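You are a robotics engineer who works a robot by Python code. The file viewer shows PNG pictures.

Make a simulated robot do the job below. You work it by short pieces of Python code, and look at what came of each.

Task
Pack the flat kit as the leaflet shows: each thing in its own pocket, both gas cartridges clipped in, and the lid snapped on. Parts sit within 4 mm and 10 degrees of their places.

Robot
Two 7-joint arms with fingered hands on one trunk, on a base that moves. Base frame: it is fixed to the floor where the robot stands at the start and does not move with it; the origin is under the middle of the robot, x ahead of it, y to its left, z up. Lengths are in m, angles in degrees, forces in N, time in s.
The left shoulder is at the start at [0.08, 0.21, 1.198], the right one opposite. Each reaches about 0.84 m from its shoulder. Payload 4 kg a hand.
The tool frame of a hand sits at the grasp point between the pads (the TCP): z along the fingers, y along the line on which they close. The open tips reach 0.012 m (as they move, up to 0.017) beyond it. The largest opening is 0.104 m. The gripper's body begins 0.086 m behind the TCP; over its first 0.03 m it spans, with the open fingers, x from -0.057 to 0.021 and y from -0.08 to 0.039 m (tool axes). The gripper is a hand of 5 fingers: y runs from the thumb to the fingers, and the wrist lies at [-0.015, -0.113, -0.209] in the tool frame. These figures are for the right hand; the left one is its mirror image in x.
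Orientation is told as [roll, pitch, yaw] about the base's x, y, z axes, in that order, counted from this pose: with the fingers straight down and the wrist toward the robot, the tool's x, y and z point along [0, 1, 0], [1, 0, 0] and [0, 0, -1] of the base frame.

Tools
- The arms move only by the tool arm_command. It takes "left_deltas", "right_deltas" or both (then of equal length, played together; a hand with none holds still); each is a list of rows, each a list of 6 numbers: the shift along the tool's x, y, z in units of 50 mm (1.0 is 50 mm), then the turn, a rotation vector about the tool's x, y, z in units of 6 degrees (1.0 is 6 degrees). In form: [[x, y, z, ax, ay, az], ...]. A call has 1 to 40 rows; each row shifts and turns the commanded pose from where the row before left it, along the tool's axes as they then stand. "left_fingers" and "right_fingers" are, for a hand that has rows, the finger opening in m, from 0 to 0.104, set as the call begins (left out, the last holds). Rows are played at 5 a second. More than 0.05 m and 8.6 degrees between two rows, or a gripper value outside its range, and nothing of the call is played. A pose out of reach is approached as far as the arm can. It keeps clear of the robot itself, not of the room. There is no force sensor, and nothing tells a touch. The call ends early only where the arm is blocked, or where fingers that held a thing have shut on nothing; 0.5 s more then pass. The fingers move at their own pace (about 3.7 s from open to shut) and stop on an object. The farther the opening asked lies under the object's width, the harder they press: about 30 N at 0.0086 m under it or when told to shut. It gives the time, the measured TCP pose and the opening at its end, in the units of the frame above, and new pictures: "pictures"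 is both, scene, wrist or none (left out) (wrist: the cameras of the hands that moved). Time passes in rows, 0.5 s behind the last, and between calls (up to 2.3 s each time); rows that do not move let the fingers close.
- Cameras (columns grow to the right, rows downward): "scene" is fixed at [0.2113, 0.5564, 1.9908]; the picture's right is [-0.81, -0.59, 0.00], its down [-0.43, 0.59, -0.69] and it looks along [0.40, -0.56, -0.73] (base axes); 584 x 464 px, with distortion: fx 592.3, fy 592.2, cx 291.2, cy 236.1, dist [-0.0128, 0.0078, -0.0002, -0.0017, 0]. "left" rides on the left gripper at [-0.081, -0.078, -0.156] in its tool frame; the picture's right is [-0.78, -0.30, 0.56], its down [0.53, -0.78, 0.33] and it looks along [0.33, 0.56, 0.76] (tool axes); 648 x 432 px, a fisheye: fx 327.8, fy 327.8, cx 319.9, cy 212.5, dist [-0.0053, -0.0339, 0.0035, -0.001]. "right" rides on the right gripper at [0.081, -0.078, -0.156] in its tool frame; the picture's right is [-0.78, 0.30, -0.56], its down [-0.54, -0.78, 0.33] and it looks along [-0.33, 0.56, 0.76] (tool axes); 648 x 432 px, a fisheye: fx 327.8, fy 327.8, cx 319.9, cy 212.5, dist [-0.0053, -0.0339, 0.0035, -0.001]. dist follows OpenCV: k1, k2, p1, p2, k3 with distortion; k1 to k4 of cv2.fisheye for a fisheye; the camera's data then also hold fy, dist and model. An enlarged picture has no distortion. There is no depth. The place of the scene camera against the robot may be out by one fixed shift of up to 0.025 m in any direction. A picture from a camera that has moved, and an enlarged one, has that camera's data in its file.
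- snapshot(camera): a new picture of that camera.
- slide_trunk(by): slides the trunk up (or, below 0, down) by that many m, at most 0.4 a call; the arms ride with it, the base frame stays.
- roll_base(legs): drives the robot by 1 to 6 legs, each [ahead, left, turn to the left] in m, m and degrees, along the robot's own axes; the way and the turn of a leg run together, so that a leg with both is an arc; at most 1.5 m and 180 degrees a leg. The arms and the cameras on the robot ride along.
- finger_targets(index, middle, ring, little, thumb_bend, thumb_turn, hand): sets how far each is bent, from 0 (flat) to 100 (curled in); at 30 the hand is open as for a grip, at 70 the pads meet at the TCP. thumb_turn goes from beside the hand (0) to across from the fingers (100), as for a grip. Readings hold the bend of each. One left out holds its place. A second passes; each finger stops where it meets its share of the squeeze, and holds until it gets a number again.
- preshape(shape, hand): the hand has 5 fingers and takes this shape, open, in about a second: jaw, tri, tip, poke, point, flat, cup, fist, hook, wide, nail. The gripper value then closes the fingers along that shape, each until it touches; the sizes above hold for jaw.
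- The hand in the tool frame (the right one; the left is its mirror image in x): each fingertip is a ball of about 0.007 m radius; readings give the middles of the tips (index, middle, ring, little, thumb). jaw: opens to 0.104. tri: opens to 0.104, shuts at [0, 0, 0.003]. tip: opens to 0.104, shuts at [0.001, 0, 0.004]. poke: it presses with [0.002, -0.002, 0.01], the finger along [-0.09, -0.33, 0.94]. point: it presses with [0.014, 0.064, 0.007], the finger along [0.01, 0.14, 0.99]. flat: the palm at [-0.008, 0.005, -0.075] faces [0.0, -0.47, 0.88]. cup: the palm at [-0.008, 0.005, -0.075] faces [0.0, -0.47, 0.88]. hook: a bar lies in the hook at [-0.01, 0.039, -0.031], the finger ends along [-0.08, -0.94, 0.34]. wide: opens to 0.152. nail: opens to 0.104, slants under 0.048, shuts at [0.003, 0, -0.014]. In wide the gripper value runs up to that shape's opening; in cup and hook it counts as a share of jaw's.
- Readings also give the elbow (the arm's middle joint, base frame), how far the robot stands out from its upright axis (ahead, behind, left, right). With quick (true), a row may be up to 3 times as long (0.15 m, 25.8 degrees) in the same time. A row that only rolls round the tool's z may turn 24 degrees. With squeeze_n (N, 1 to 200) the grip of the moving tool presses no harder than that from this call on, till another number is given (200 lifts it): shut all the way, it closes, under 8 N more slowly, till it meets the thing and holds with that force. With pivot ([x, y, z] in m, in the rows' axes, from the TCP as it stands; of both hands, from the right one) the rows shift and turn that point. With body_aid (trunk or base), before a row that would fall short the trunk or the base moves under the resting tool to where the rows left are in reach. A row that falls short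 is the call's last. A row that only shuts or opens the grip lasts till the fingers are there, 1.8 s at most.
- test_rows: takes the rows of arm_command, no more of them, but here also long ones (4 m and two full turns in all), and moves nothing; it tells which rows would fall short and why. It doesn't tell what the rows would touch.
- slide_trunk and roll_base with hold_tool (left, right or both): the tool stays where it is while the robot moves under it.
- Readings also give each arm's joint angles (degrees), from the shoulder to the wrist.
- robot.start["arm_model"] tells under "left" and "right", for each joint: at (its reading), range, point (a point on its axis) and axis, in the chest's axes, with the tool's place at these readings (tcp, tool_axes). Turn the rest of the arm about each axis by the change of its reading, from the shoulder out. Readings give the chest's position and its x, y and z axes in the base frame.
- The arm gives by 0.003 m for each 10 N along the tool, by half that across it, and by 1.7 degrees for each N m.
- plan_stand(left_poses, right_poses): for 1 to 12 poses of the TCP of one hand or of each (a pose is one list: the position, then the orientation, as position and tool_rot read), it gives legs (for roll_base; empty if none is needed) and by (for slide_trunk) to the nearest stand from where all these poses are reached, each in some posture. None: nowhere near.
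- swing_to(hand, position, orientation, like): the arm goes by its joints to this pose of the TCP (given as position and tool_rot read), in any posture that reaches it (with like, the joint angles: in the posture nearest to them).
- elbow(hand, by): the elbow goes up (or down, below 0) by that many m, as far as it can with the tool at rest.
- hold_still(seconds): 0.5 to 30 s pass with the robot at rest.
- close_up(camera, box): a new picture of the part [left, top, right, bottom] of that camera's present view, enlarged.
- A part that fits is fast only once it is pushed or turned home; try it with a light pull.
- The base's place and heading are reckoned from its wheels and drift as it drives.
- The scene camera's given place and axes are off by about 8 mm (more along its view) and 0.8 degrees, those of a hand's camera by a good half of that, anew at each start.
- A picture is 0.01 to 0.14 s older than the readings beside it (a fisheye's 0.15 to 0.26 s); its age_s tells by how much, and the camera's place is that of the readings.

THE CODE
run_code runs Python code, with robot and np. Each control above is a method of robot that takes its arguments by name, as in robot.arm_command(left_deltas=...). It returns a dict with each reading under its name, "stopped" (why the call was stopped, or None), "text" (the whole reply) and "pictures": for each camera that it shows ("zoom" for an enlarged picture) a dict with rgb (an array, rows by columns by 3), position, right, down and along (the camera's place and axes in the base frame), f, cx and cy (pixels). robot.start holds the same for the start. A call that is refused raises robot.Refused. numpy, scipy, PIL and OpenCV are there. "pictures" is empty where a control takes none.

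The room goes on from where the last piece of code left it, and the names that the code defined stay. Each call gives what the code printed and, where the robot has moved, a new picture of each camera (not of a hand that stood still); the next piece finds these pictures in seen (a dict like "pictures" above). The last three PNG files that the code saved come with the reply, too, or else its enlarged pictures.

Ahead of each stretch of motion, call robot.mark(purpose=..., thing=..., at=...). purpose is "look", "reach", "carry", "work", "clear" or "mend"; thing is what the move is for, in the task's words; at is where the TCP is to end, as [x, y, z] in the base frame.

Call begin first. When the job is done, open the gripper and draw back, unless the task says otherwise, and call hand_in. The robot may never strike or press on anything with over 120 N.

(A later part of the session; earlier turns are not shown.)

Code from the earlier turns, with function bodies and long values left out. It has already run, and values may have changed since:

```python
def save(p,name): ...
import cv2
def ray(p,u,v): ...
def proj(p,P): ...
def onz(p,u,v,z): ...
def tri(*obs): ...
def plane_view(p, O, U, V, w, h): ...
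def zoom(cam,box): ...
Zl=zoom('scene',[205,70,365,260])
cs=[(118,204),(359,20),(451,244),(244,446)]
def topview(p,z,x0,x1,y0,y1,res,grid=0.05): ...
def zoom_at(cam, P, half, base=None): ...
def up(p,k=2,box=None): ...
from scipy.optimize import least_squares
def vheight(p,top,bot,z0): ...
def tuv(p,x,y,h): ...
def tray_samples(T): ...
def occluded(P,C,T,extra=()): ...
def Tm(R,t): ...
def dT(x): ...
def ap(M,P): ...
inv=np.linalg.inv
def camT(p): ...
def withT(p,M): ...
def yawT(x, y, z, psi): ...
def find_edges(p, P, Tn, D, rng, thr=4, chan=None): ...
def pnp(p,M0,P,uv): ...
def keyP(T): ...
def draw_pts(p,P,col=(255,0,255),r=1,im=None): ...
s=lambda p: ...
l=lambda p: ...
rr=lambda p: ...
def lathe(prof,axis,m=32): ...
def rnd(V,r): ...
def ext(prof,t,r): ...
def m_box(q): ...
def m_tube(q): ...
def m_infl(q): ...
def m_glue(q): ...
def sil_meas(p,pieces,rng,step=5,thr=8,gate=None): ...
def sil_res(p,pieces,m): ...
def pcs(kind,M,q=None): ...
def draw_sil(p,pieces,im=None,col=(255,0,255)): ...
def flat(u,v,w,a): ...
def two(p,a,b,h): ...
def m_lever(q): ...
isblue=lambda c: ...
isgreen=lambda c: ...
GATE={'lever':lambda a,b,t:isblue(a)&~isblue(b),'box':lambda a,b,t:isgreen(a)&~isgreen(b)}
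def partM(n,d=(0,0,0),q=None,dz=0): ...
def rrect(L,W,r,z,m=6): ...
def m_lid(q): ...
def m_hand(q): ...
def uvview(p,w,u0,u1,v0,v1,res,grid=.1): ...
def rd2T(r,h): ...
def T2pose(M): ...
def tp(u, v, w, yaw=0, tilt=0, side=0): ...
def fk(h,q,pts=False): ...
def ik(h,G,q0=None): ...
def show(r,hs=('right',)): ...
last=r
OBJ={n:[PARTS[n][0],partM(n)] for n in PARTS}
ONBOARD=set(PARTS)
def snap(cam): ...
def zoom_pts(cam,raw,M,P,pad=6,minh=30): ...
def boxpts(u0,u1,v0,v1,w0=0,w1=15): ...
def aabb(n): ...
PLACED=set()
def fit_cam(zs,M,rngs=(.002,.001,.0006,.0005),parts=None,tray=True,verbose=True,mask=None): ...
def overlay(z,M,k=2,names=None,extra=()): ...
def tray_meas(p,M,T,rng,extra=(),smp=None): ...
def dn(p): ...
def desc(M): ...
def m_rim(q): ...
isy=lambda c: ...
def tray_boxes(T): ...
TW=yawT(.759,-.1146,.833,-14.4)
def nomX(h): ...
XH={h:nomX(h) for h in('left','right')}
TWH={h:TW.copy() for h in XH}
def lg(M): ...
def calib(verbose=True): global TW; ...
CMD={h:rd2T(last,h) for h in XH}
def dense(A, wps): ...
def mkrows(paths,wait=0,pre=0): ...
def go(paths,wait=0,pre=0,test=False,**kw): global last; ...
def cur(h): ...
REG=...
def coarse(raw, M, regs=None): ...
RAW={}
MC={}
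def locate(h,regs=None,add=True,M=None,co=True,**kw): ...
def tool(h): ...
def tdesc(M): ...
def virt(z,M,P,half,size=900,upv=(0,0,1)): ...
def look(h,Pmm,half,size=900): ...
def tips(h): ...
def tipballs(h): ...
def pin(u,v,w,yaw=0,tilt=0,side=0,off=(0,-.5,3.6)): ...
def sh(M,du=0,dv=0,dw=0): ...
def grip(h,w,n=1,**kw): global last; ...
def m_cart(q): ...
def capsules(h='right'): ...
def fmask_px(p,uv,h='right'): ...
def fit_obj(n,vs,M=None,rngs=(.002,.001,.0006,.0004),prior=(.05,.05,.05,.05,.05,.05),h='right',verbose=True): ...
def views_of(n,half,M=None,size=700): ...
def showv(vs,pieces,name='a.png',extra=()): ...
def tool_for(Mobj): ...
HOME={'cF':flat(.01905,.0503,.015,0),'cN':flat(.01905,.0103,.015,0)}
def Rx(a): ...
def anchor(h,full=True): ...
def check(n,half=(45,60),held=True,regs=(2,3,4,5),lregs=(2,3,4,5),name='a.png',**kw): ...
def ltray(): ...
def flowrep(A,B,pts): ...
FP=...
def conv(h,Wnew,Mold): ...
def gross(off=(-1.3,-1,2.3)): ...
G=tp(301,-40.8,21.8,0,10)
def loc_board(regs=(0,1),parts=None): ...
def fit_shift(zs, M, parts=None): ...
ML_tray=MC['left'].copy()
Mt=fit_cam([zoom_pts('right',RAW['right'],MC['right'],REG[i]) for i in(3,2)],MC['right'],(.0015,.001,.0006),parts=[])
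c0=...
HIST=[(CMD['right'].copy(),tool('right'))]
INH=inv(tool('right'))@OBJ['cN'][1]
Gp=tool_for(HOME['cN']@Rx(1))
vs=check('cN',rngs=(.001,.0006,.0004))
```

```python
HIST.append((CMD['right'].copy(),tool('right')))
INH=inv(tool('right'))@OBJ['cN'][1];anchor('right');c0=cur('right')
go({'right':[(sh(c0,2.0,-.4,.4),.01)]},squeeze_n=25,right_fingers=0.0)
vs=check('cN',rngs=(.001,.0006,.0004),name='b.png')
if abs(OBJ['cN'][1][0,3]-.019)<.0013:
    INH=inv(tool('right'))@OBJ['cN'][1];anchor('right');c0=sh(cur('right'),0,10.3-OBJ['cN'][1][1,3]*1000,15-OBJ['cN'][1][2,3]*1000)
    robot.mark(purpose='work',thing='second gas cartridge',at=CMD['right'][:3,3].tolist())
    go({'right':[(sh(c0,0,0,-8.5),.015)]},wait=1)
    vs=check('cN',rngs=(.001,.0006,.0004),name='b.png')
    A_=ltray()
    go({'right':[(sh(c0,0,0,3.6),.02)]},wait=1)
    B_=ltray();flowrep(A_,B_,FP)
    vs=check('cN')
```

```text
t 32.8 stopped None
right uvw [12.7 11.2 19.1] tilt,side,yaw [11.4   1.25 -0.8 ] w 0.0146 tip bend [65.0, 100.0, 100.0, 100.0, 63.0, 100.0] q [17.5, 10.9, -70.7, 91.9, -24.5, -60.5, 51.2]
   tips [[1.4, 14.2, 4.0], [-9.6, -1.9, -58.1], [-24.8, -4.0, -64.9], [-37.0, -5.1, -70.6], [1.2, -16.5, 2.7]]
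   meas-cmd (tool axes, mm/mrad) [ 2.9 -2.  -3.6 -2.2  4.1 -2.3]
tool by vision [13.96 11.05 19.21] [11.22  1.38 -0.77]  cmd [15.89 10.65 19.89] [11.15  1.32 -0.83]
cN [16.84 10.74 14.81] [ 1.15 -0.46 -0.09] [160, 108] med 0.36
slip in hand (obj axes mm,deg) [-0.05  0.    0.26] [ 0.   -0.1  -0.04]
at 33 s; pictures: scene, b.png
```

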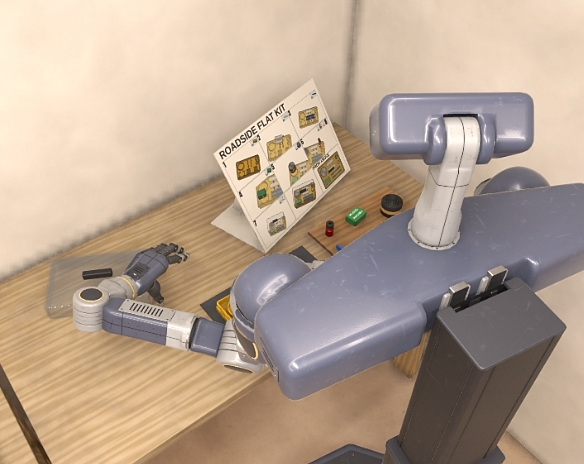

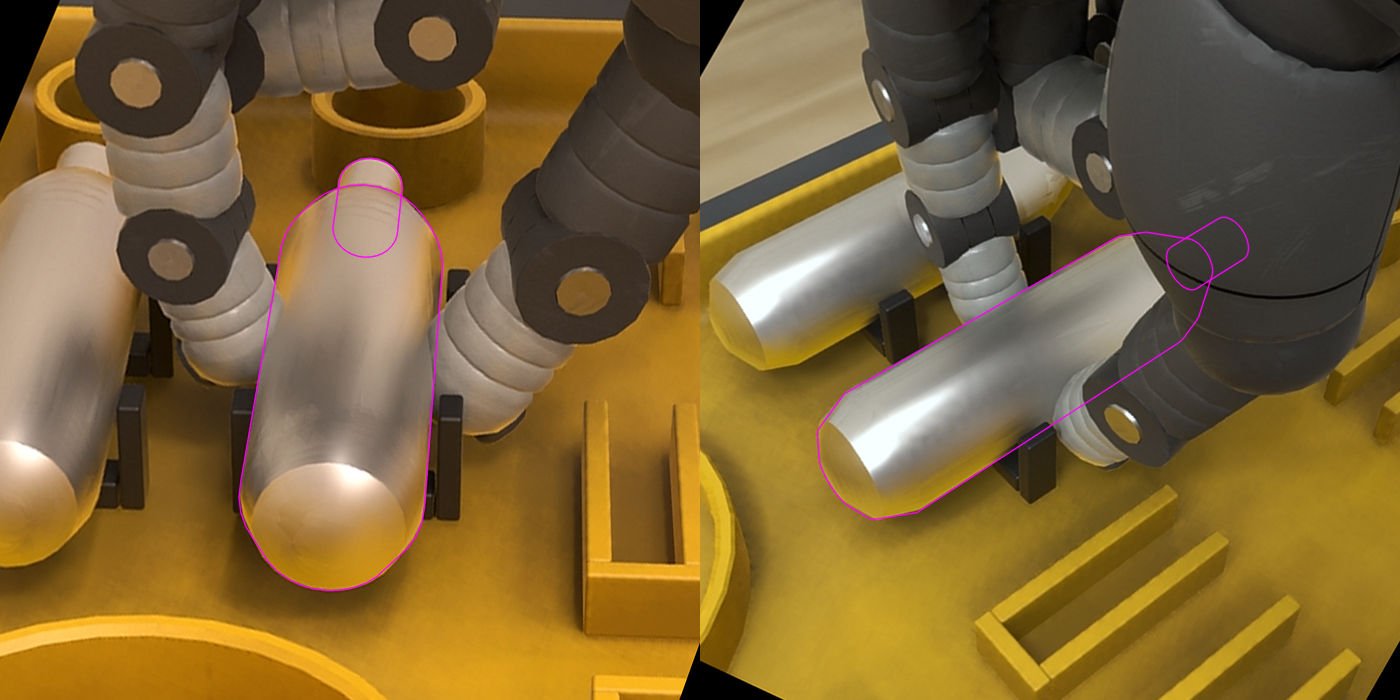

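```python
z=up(zoom('scene',[305,143,357,197]))
q=np.array([proj(z,ray(Zl,*c)[0]+ray(Zl,*c)[1])[0] for c in cs],np.float32)
dst=(np.array([[0,0],[1400,0],[1400,1000],[0,1000]],np.float32)-[960,715])*3.6
H=cv2.getPerspectiveTransform(q,dst.astype(np.float32));save(cv2.warpPerspective(z['rgb'],H,(1380,930),flags=cv2.INTER_CUBIC),'a.png')
```

```text
at 33 s; pictures: a.png
```

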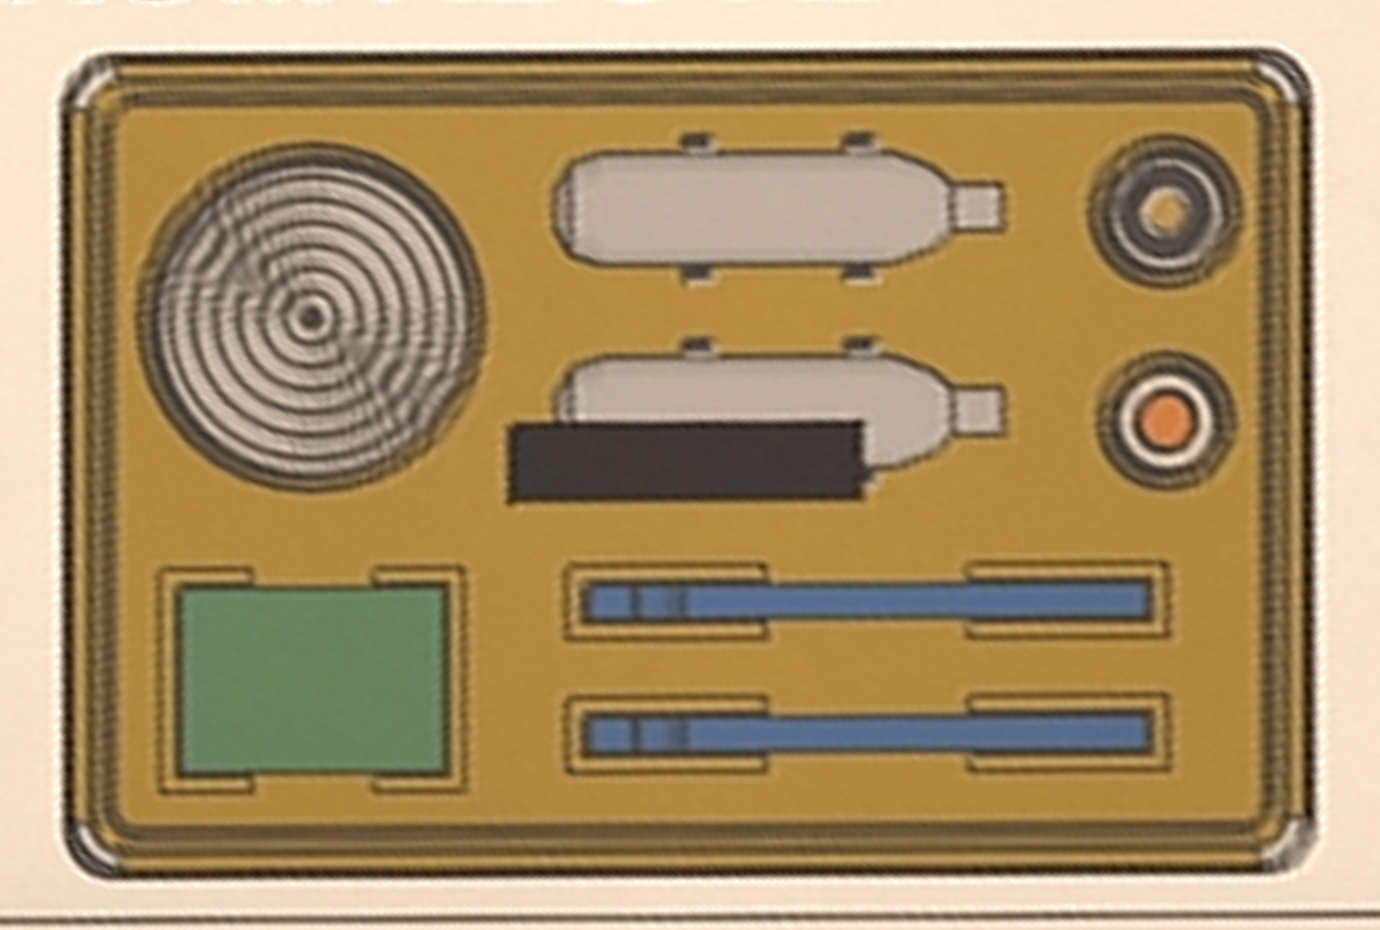

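```python
c1=cur('right');A_=ltray()
go({'right':[(sh(c1,0,0,2.3),.01)]})
B_=ltray();flowrep(A_,B_,FP)
vs=check('cN',rngs=(.001,.0006,.0004),name='b.png')
```

```text
t 33.6 stopped None
right uvw [15.8 11.7 20.2] tilt,side,yaw [11.3   1.25 -0.9 ] w 0.0137 tip bend [64.0, 100.0, 100.0, 100.0, 63.0, 100.0] q [18.0, 10.6, -70.6, 92.2, -24.4, -60.6, 50.6]
   tips [[1.4, 14.2, 4.0], [-9.6, -1.9, -58.1], [-24.8, -4.0, -64.9], [-37.0, -5.1, -70.6], [1.2, -16.5, 2.7]]
   meas-cmd (tool axes, mm/mrad) [-0.2 -1.7 -2.4 -0.5  3.8 -0.6]
   trayFL px [-0.08 -0.14]  1mm up = [-0.47 -0.65]
   trayFR px [-0.09  0.02]  1mm up = [-0.29 -0.49]
   trayNR px [-0.39  0.19]  1mm up = [-0.24 -0.71]
   boxNL px [-0.58 -0.29]  1mm up = [-0.25 -1.05]
   matFL px [ 0.29 -0.13]  1mm up = [-0.48 -0.57]
   matFR px [-0.1   0.04]  1mm up = [-0.26 -0.42]
tool by vision [16.14 10.59 19.71] [11.11  1.35 -0.92]  cmd [15.89 10.65 22.19] [11.15  1.32 -0.83]
cN [18.04 10.78 14.87] [ 1.04 -0.23 -0.07] [154, 109] med 0.43
slip in hand (obj axes mm,deg) [-1.04  0.5  -0.18] [0.   0.15 0.12]
at 34 s; pictures: scene, b.png
```

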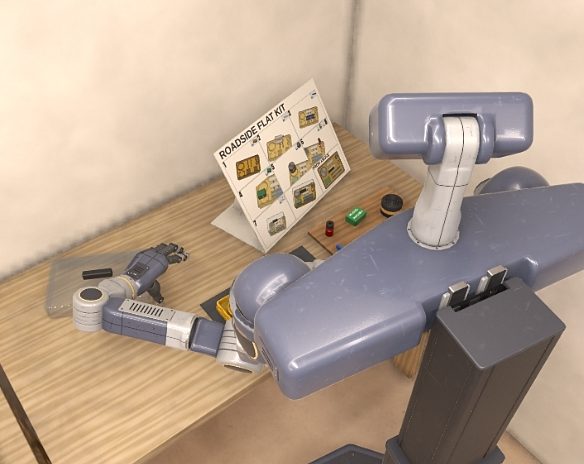

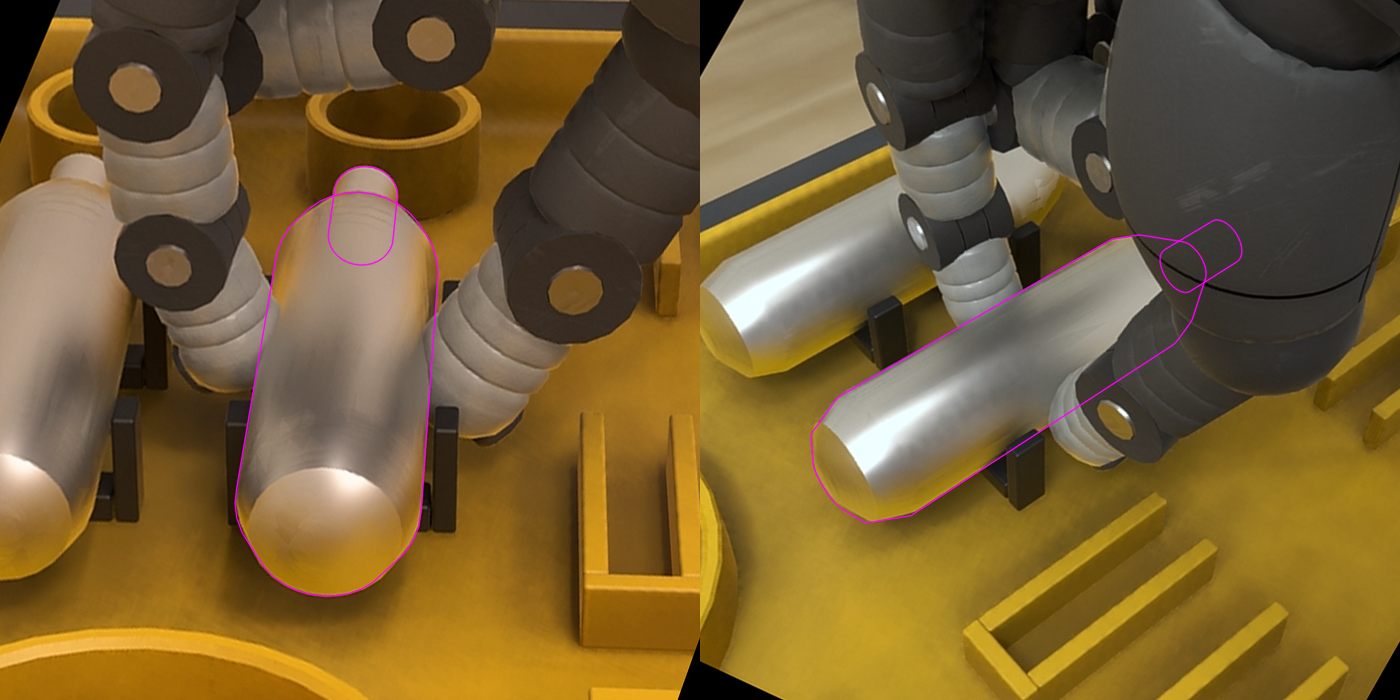

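```python
INH=inv(tool('right'))@OBJ['cN'][1];anchor('right');c0=cur('right')
robot.mark(purpose='work',thing='second gas cartridge',at=CMD['right'][:3,3].tolist())
go({'right':[(sh(c0,0,0,-8.5),.015)]},wait=1)
vs=check('cN',rngs=(.001,.0006,.0004),name='b.png')
go({'right':[(sh(c0,0,0,3.6),.02)]},wait=1)
C_=ltray();flowrep(B_,C_,FP)
vs=check('cN')
```

```text
t 34.7 stopped None
right uvw [15.8 12.3 20.4] tilt,side,yaw [11.8   1.15 -1.01] w 0.0138 tip bend [64.0, 100.0, 100.0, 100.0, 63.0, 100.0] q [18.0, 10.3, -70.5, 91.7, -25.0, -59.7, 50.9]
   tips [[1.4, 14.2, 4.0], [-9.6, -1.9, -58.1], [-24.8, -4.0, -64.9], [-37.0, -5.1, -70.6], [1.2, -16.5, 2.7]]
   meas-cmd (tool axes, mm/mrad) [ -0.    0.6 -10.8  -9.2   1.7   1. ]
tool by vision [16.33 10.5  18.67] [11.56  1.33 -0.98]  cmd [16.14 10.59 11.21] [11.11  1.35 -0.92]
cN [18.69 10.74 14.8 ] [ 1.5  -0.4  -0.11] [157, 111] med 0.38
slip in hand (obj axes mm,deg) [0.46 0.04 0.96] [ 0.   -0.14  0.03]
t 36.1 stopped None
right uvw [16.  13.4 25.1] tilt,side,yaw [11.3   1.06 -1.04] w 0.0137 tip bend [64.0, 100.0, 100.0, 100.0, 63.0, 100.0] q [17.1, 11.2, -70.2, 92.8, -23.9, -61.6, 50.6]
   tips [[1.4, 14.2, 4.0], [-9.6, -1.9, -58.1], [-24.8, -4.0, -64.9], [-37.0, -5.1, -70.6], [2.5, -16.1, 3.2]]
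   meas-cmd (tool axes, mm/mrad) [-0.4  0.2 -3.3 -0.5 -0.1  1.1]
   trayFL px [-0.34  0.32]  1mm up = [-0.47 -0.64]
   trayFR px [-0.35  0.36]  1mm up = [-0.29 -0.49]
   trayNR px [-0.24  0.34]  1mm up = [-0.24 -0.71]
   boxNL px [-0.49  0.33]  1mm up = [-0.25 -1.04]
   matFL px [0.45 0.01]  1mm up = [-0.48 -0.56]
   matFR px [-0.08  0.09]  1mm up = [-0.26 -0.42]
tool by vision [16.26 11.54 24.36] [11.14  1.32 -0.93]  cmd [16.14 10.59 23.31] [11.11  1.35 -0.92]
cN [17.7  11.64 19.68] [ 1.06  1.59 -1.49] [148, 115] med 0.47
slip in hand (obj axes mm,deg) [-0.46 -0.08  0.16] [-0.02  1.82 -1.44]
at 36 s; pictures: scene, right, b.png, a.png
```

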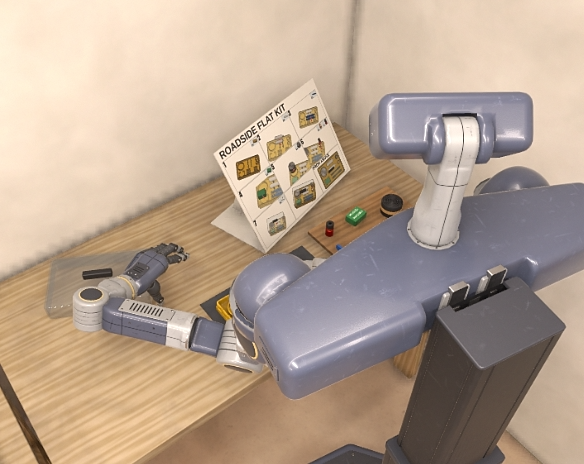

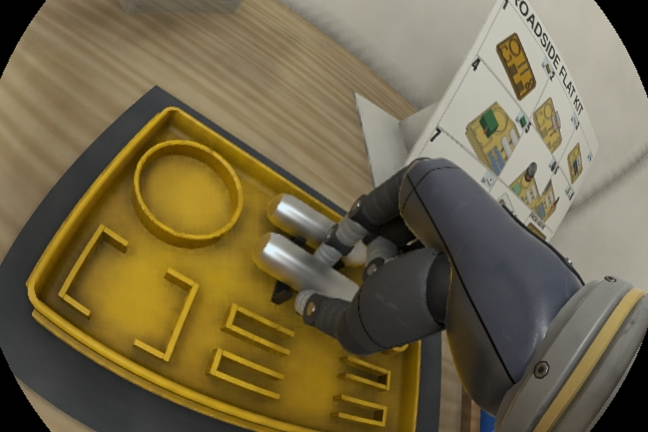

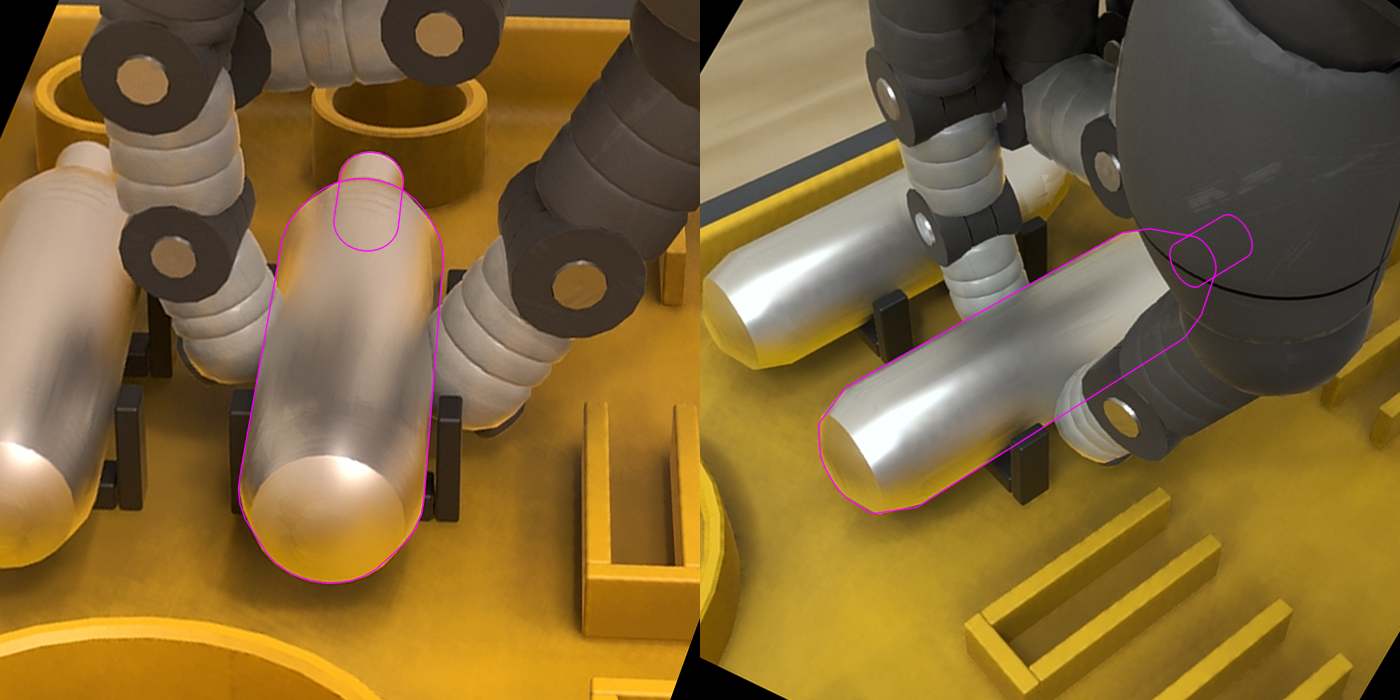

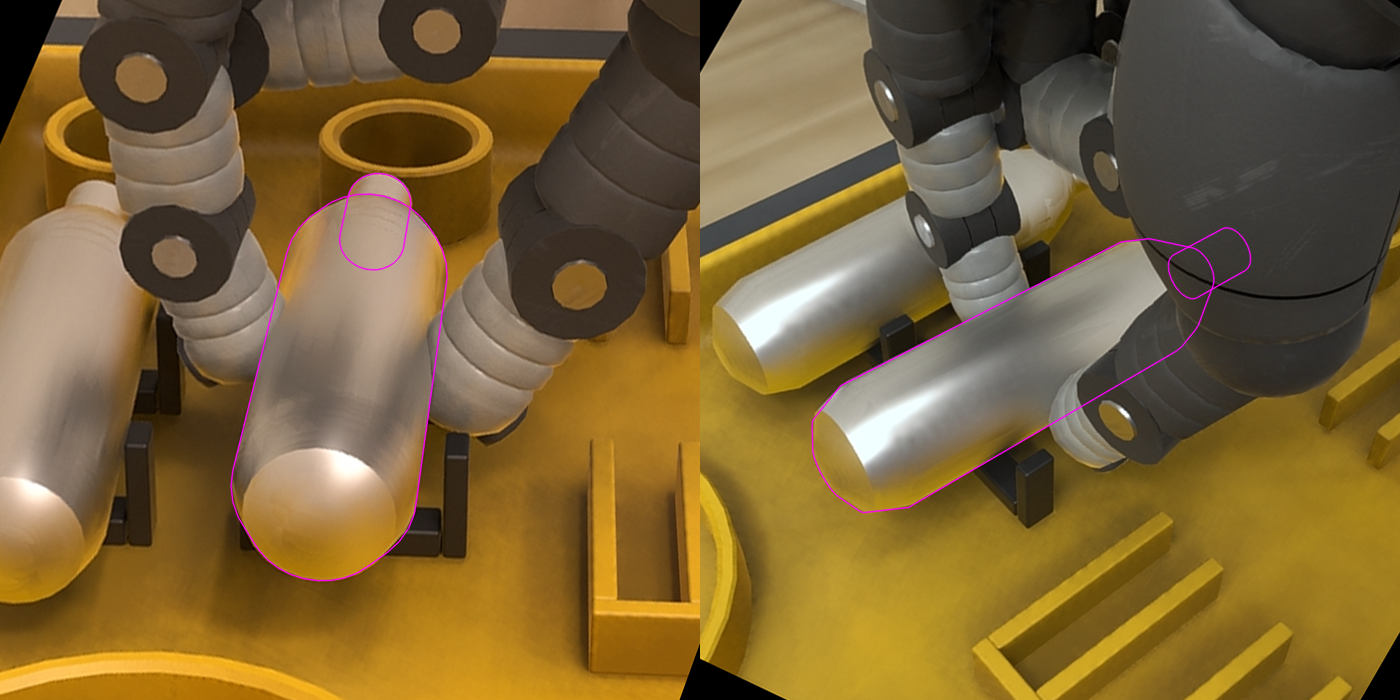

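```python
HIST.append((CMD['right'].copy(),tool('right')))
INH=inv(tool('right'))@OBJ['cN'][1];anchor('right');c0=cur('right')
Gp=tool_for(HOME['cN']@Rx(1));print(tdesc(Gp))
robot.mark(purpose='mend',thing='second gas cartridge',at=(TWH['right']@Gp)[:3,3].tolist())
go({'right':[(sh(c0,dw=8),.04,.003),(sh(Gp,dw=24),.04)]})
go({'right':[(sh(Gp,dw=6),.03)]})
vs=check('cN',rngs=(.001,.0006,.0004))
```

```text
(array([17.48, 10.17, 19.64]), array([11.07, -0.27,  0.56]))
t 37.1 stopped None
right uvw [16.6 12.1 43.7] tilt,side,yaw [11.2  -0.72  0.41] w 0.0137 tip bend [64.0, 100.0, 100.0, 100.0, 63.0, 100.0] q [16.2, 12.8, -70.0, 95.9, -22.3, -65.6, 47.5]
   tips [[1.4, 14.2, 4.0], [-9.6, -1.9, -58.1], [-24.8, -4.0, -64.9], [-37.0, -5.1, -70.6], [2.5, -16.1, 3.2]]
   meas-cmd (tool axes, mm/mrad) [ 0.1  0.3 -2.6 -0.1 -3.2  1.2]
t 38.3 stopped None
right uvw [14.7 11.1 25.1] tilt,side,yaw [11.2  -0.62  0.43] w 0.0137 tip bend [64.0, 100.0, 100.0, 100.0, 63.0, 100.0] q [18.0, 11.9, -71.8, 93.2, -23.6, -62.5, 49.0]
   tips [[1.4, 14.2, 4.0], [-9.6, -1.9, -58.1], [-24.8, -4.0, -64.9], [-37.0, -5.1, -70.6], [2.5, -16.1, 3.2]]
   meas-cmd (tool axes, mm/mrad) [ 2.1 -0.9 -2.2 -0.1 -1.5  1.2]
tool by vision [16.98  9.46 25.98] [11.02 -0.4   0.5 ]  cmd [17.48 10.17 25.64] [11.07 -0.27  0.56]
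cN [18.76  9.65 21.47] [ 0.95 -0.33 -1.32] [154, 112] med 0.47
slip in hand (obj axes mm,deg) [0.2  0.06 0.13] [ 0.   -0.21 -1.26]
at 38 s; pictures: scene, a.png
```

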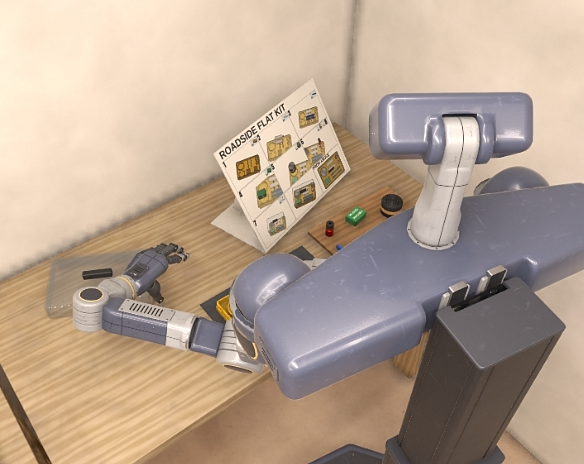

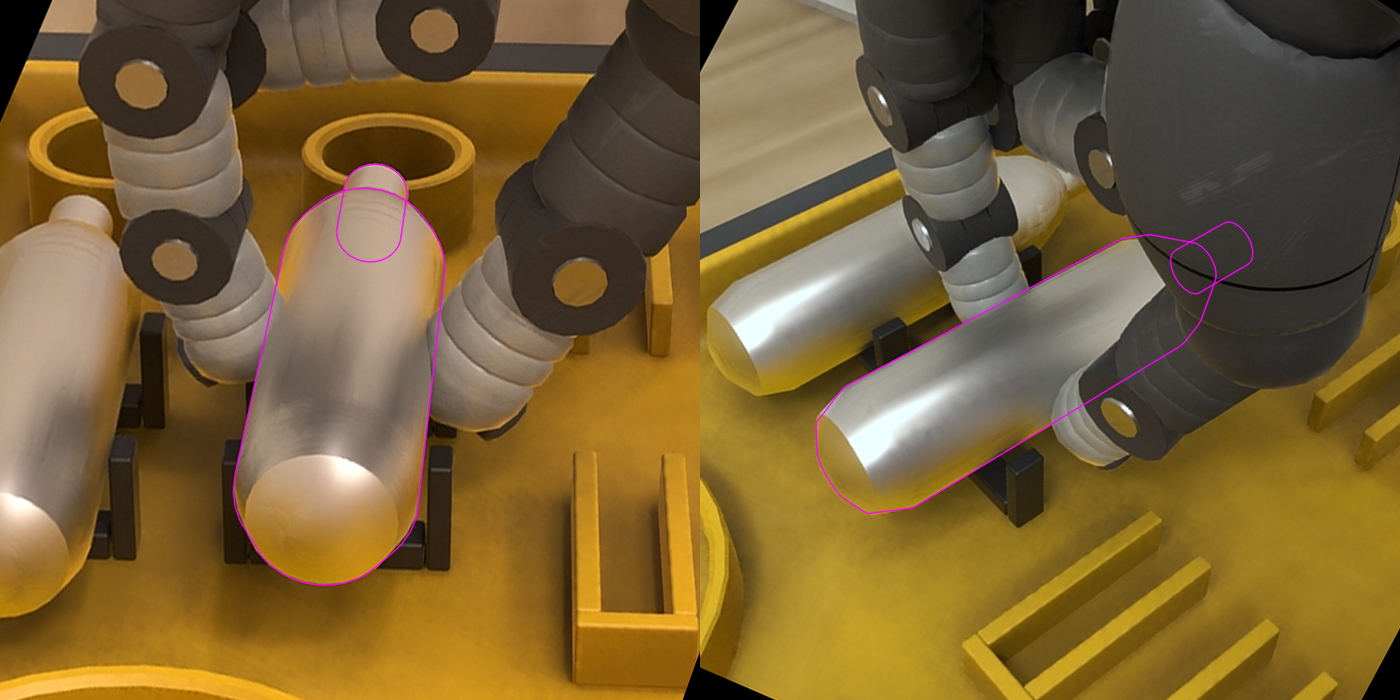

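```python
HIST.append((CMD['right'].copy(),tool('right')))
INH=inv(tool('right'))@OBJ['cN'][1];anchor('right')
Gp=tool_for(sh(HOME['cN'],-.2,-.15)@Rx(1));print(tdesc(Gp))
go({'right':[(sh(Gp,dw=3.5),.02,.001),(sh(Gp,dw=-10.5),.015)]},wait=1)
vs=check('cN',rngs=(.0015,.001,.0006,.0004))
```

```text
(array([17.1 ,  9.92, 19.51]), array([11.07, -0.08,  1.82]))
t 40.0 stopped None
right uvw [16.2 12.1 18.6] tilt,side,yaw [12.09 -0.13  1.92] w 0.014 tip bend [64.0, 100.0, 100.0, 100.0, 63.0, 100.0] q [20.4, 9.9, -72.1, 92.0, -24.1, -58.0, 46.9]
   tips [[0.2, 14.3, 3.9], [-9.6, -1.9, -58.1], [-24.8, -4.0, -64.9], [-37.0, -5.1, -70.6], [0.3, -15.8, 3.2]]
   meas-cmd (tool axes, mm/mrad) [  0.7   1.6 -12.4 -14.9   2.   -1.2]
tool by vision [17.29 10.14 18.28] [11.86  0.05  1.94]  cmd [17.1   9.92  9.01] [11.07 -0.08  1.82]
cN [19.78 10.33 14.99] [ 1.79 -0.39  0.16] [150, 114] med 0.38
slip in hand (obj axes mm,deg) [ 0.75 -0.07  1.24] [ 0.   -0.55  0.06]
at 40 s; pictures: scene, right, a.png
```

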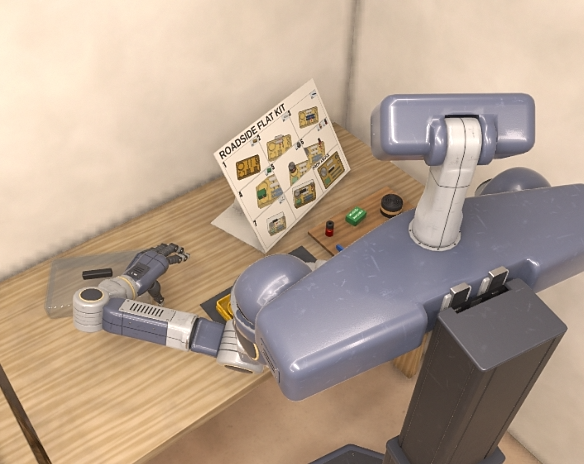

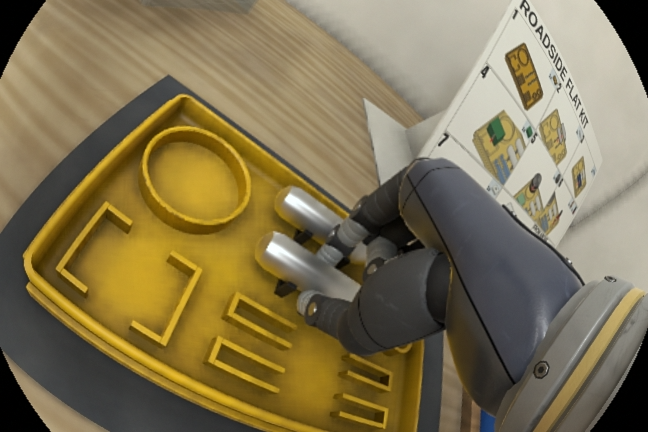

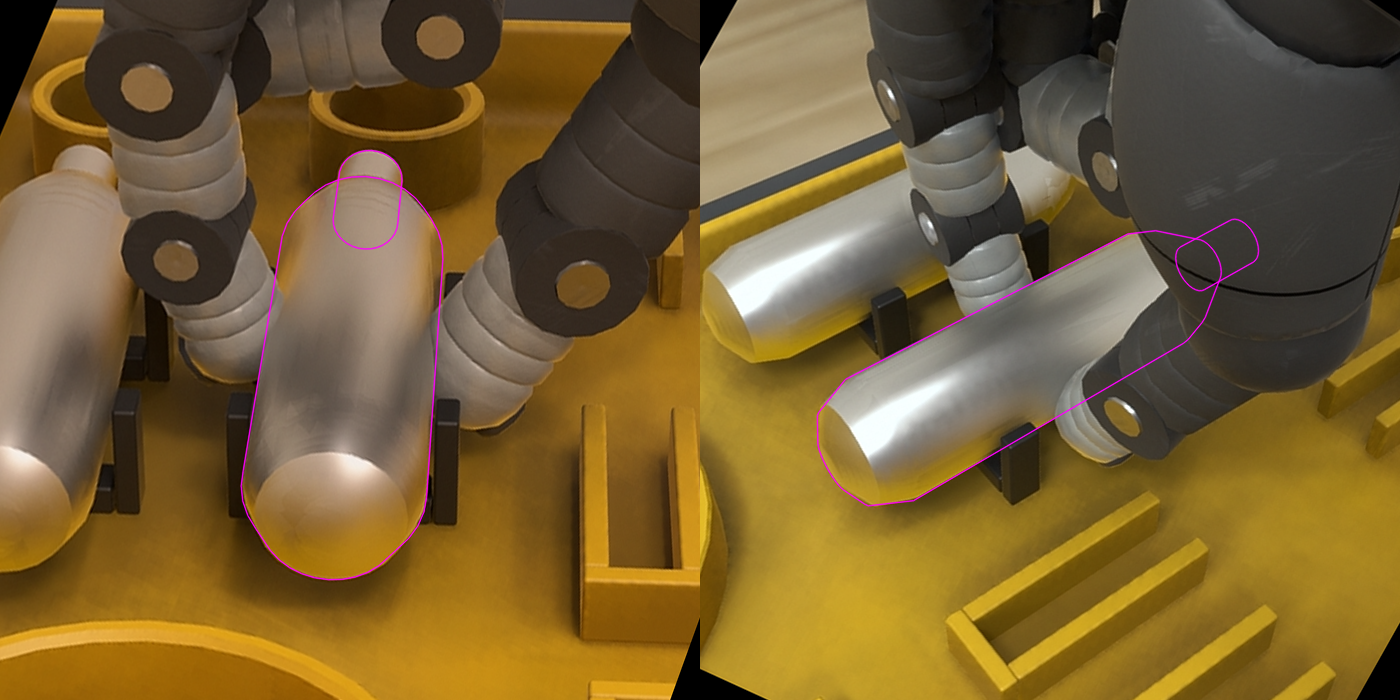

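```python
go({'right':[(sh(Gp,dw=-1),.02,.001),(sh(Gp,dw=2.2),.008)]},wait=1)
D_=ltray();flowrep(C_,D_,FP)
vs=check('cN')
```

```text
t 41.5 stopped None
right uvw [17.5 11.4 21.4] tilt,side,yaw [11.39 -0.43  1.87] w 0.0133 tip bend [64.0, 100.0, 100.0, 100.0, 63.0, 100.0] q [20.3, 10.0, -71.9, 92.9, -23.4, -59.5, 46.0]
   tips [[0.2, 14.3, 3.9], [-9.6, -1.9, -58.1], [-24.8, -4.0, -64.9], [-37.0, -5.1, -70.6], [0.3, -15.8, 3.2]]
   meas-cmd (tool axes, mm/mrad) [-0.6 -1.  -2.8 -2.6 -3.3 -1.3]
   trayFL px [ 1.11 -2.01]  1mm up = [-0.47 -0.64]
   trayFR px [ 0.85 -0.8 ]  1mm up = [-0.29 -0.49]
   trayNR px [ 1.05 -0.94]  1mm up = [-0.24 -0.71]
   boxNL px [ 0.92 -2.59]  1mm up = [-0.25 -1.04]
   matFL px [-0.1   0.01]  1mm up = [-0.48 -0.57]
   matFR px [ 0.54 -0.33]  1mm up = [-0.26 -0.42]
tool by vision [16.08 10.2  20.08] [11.2  -0.12  1.87]  cmd [17.1   9.92 21.71] [11.07 -0.08  1.82]
cN [18.55 10.26 15.38] [ 1.13 -0.36  0.11] [155, 108] med 0.38
slip in hand (obj axes mm,deg) [ 0.71 -0.19 -0.18] [ 0.   -0.32  0.07]
at 42 s; pictures: scene, a.png
```

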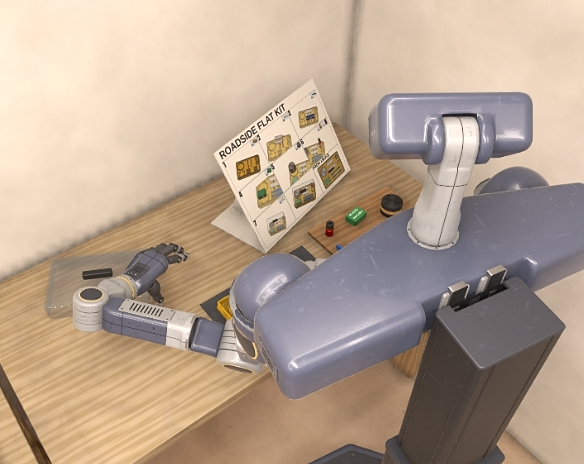

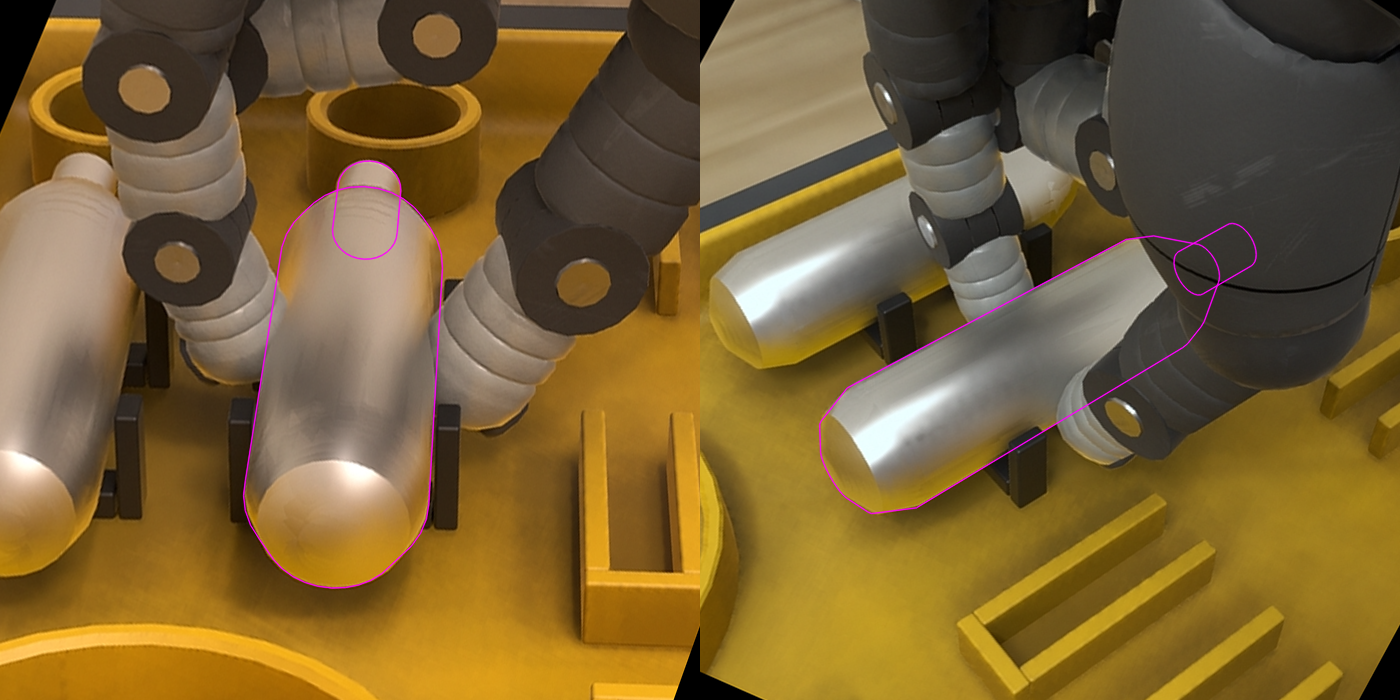

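```python
go({'right':[(sh(Gp,dw=.9),.01)]})
robot.mark(purpose='clear',thing='second gas cartridge',at=(CMD['right'][:3,3]+[0,0,.05]).tolist())
go({'right':[(sh(Gp,0,-.8,2),.004,.001),(sh(Gp,0,-.8,14),.03,.005),(sh(Gp,25,-5,55),.12)]},right_fingers=0.025)
PLACED.add('cN')
TWH['right']=gross((0,-2,2.3))
G=tp(234.4,-18.3,5.5+14.2+3.2,90.3,3)
robot.mark(purpose='reach',thing='tyre lever',at=ap(TW,G[:3,3]).tolist())
P={'right':[(sh(G,dw=55),.2,(.06,.02)),(sh(G,dw=24),.08)]}
rows,_=mkrows(P);t=robot.test_rows(**rows)['text'];print(t)
if t.startswith('every row'):
    last=robot.preshape(shape='tri',hand='right')
    go(P,right_fingers=0.022,wait=1)
    loc_board()
    vs=[look('left',[234,-16,30],70,700),look('right',[234,-16,20],70,700)];showv(vs,pcs(*OBJ['lA']),extra=tipballs('right'))
```

```text
t 42.0 stopped None
right uvw [17.4 11.5 21.2] tilt,side,yaw [11.49 -0.43  1.87] w 0.0133 tip bend [64.0, 100.0, 100.0, 100.0, 63.0, 100.0] q [20.3, 9.9, -71.9, 92.9, -23.5, -59.3, 46.1]
   tips [[0.2, 14.3, 3.9], [-9.6, -1.9, -58.1], [-24.8, -4.0, -64.9], [-37.0, -5.1, -70.6], [0.3, -15.8, 3.2]]
   meas-cmd (tool axes, mm/mrad) [-0.5 -0.7 -3.9 -4.4 -3.3 -1.2]
t 43.7 stopped None
right uvw [42.1  8.4 74.2] tilt,side,yaw [11.39 -0.33  1.79] w 0.0238 tip bend [60.0, 95.0, 96.0, 97.0, 61.0, 100.0] q [24.1, 9.6, -69.9, 103.6, -18.2, -66.6, 36.0]
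   tips [[-0.5, 19.7, 3.5], [-8.5, -3.6, -50.1], [-25.5, -6.9, -57.8], [-37.0, -7.1, -63.1], [0.2, -20.7, 2.9]]
   meas-cmd (tool axes, mm/mrad) [-0.3  1.1 -2.4 -2.6 -1.9  0.5]
every row is in reach
right fingertips at the last pose, as now bent (base frame): [[0.69, -0.316, 0.87], [0.691, -0.343, 0.923], [0.707, -0.35, 0.93], [0.718, -0.355, 0.936], [0.68, -0.355, 0.869]]
t 49.0 stopped None
right uvw [234.1 -17.9  47.5] tilt,side,yaw [ 3.07  0.   90.36] w 0.0218 tri bend [62.0, 62.0, 95.0, 96.0, 61.0, 100.0] q [45.5, 42.5, -62.4, 69.9, 76.9, -92.6, -89.5]
   tips [[8.7, 18.3, 3.9], [-10.0, 17.6, 4.2], [-25.0, -7.4, -56.1], [-35.8, -7.6, -62.6], [0.0, -18.8, 2.6]]
   meas-cmd (tool axes, mm/mrad) [ 1.6  0.4 -2.9 -1.2  0.1 -1. ]
cam fit n 390 tray 0 med 0.11 pos [ 316.8238 -101.0333  196.1117] sd [0.14 0.17 0.15 0.88 0.62 0.33]
tool by vision [234.12 -17.74  47.2 ] [ 3.02  0.02 90.27]  cmd [234.4 -18.3  46.9] [ 3.   0.  90.3]
left aim [ 0.4 -0.3  0.6] 0.42
at 49 s; pictures: scene, right, a.png
```

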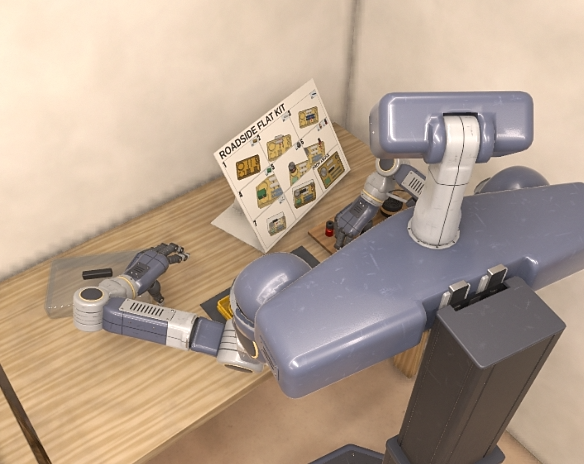

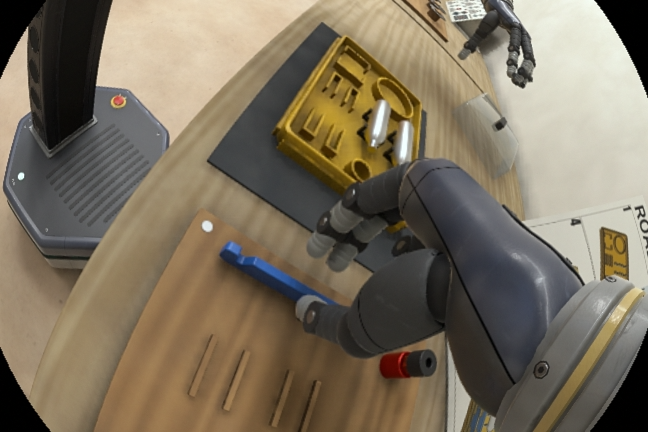

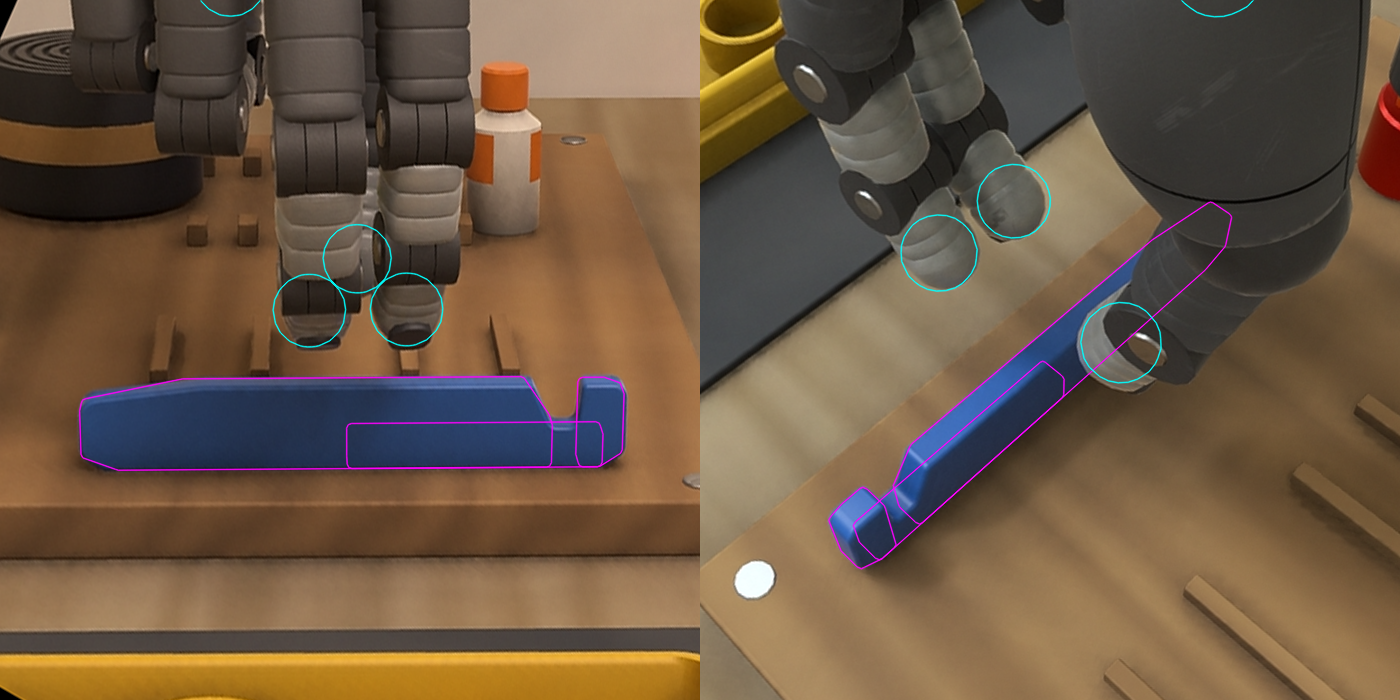

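```python
HISTB=[(CMD['right'].copy(),tool('right'))]
Mt=fit_cam([zoom_pts('right',RAW['right'],MC['right'],REG[i]) for i in(2,4,5)],coarse(RAW['right'],MC['right']),(.0015,.001,.0006),parts=[]);TRM=MC['right']@inv(Mt);print('tray moved',*desc(TRM))
anchor('right',False)
G=tp(234.2,-17,22.7,90.3,3)
go({'right':[(G,.05)]})
loc_board();err=(G[:3,3]-tool('right')[:3,3])*1000;print(err)
if abs(err).max()<3:
    ONBOARD.discard('lA')
    if abs(err).max()>.9: go({'right':[(sh(cur('right'),*(err*.8)),.03)]},wait=5,right_fingers=0.0,squeeze_n=7)
    else: grip('right',0.0,squeeze_n=7)
    loc_board()
vs=views_of('lA',(62,62));OBJ['lA'][1]=fit_obj('lA',vs);showv(vs,pcs(*OBJ['lA']),extra=tipballs('right'))
INH=inv(tool('right'))@OBJ['lA'][1];print('in hand',*desc(INH))
```

```text
cam fit n 963 tray 963 med 0.41 pos [ 315.0199 -102.2975  197.4647] sd [0.12 0.09 0.16 0.29 0.44 0.31]
tray moved [ 1.18  0.55 -0.73] [-0.14  0.16  0.04]
t 50.2 stopped None
right uvw [233.8 -16.   20.9] tilt,side,yaw [ 3.07  0.1  90.36] w 0.0218 tri bend [62.0, 62.0, 95.0, 96.0, 61.0, 100.0] q [44.4, 41.1, -62.7, 66.0, 75.7, -90.1, -92.9]
   tips [[8.7, 18.3, 3.9], [-10.0, 17.6, 4.2], [-25.0, -7.4, -56.1], [-35.8, -7.6, -62.6], [0.0, -18.8, 2.6]]
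   meas-cmd (tool axes, mm/mrad) [ 0.5  0.7 -0.8 -1.2  1.9 -1. ]
cam fit n 300 tray 0 med 0.09 pos [317.5274 -99.7828 170.8791] sd [0.12 0.16 0.14 0.95 0.66 0.27]
tool by vision [234.55 -16.42  22.16] [ 3.11 -0.03 90.3 ]  cmd [234.2 -17.   22.7] [ 3.   0.  90.3]
left aim [ 0.3 -0.2  0.4] 0.47
[-0.3497 -0.5842  0.5379]
t 51.9 stopped None
right uvw [233.9 -16.   21.1] tilt,side,yaw [ 3.07  0.   90.36] w 0.003 tri bend [69.0, 70.0, 98.0, 98.0, 68.0, 100.0] q [44.5, 41.1, -62.7, 66.1, 75.7, -90.1, -92.9]
   tips [[7.7, 8.8, 3.5], [-8.7, 6.6, 3.5], [-25.4, -6.7, -58.8], [-35.7, -7.3, -64.8], [1.5, -9.9, 2.4]]
cam fit n 221 tray 0 med 0.13 pos [316.814  -99.8847 170.3208] sd [0.27 0.19 0.15 0.95 1.01 0.78]
tool by vision [233.98 -16.34  21.62] [ 3.07 -0.08 90.27]  cmd [234.2 -17.   22.7] [ 3.   0.  90.3]
left aim [ 0.2 -0.3  0.5] 0.34
lA [231.84 -16.69   5.56] [-0.49 -0.51 90.31] [163, 51] med 0.37
in hand [ 0.36  1.28 16.15] [176.44   0.42 179.93]
at 52 s; pictures: scene, right, a.png
```

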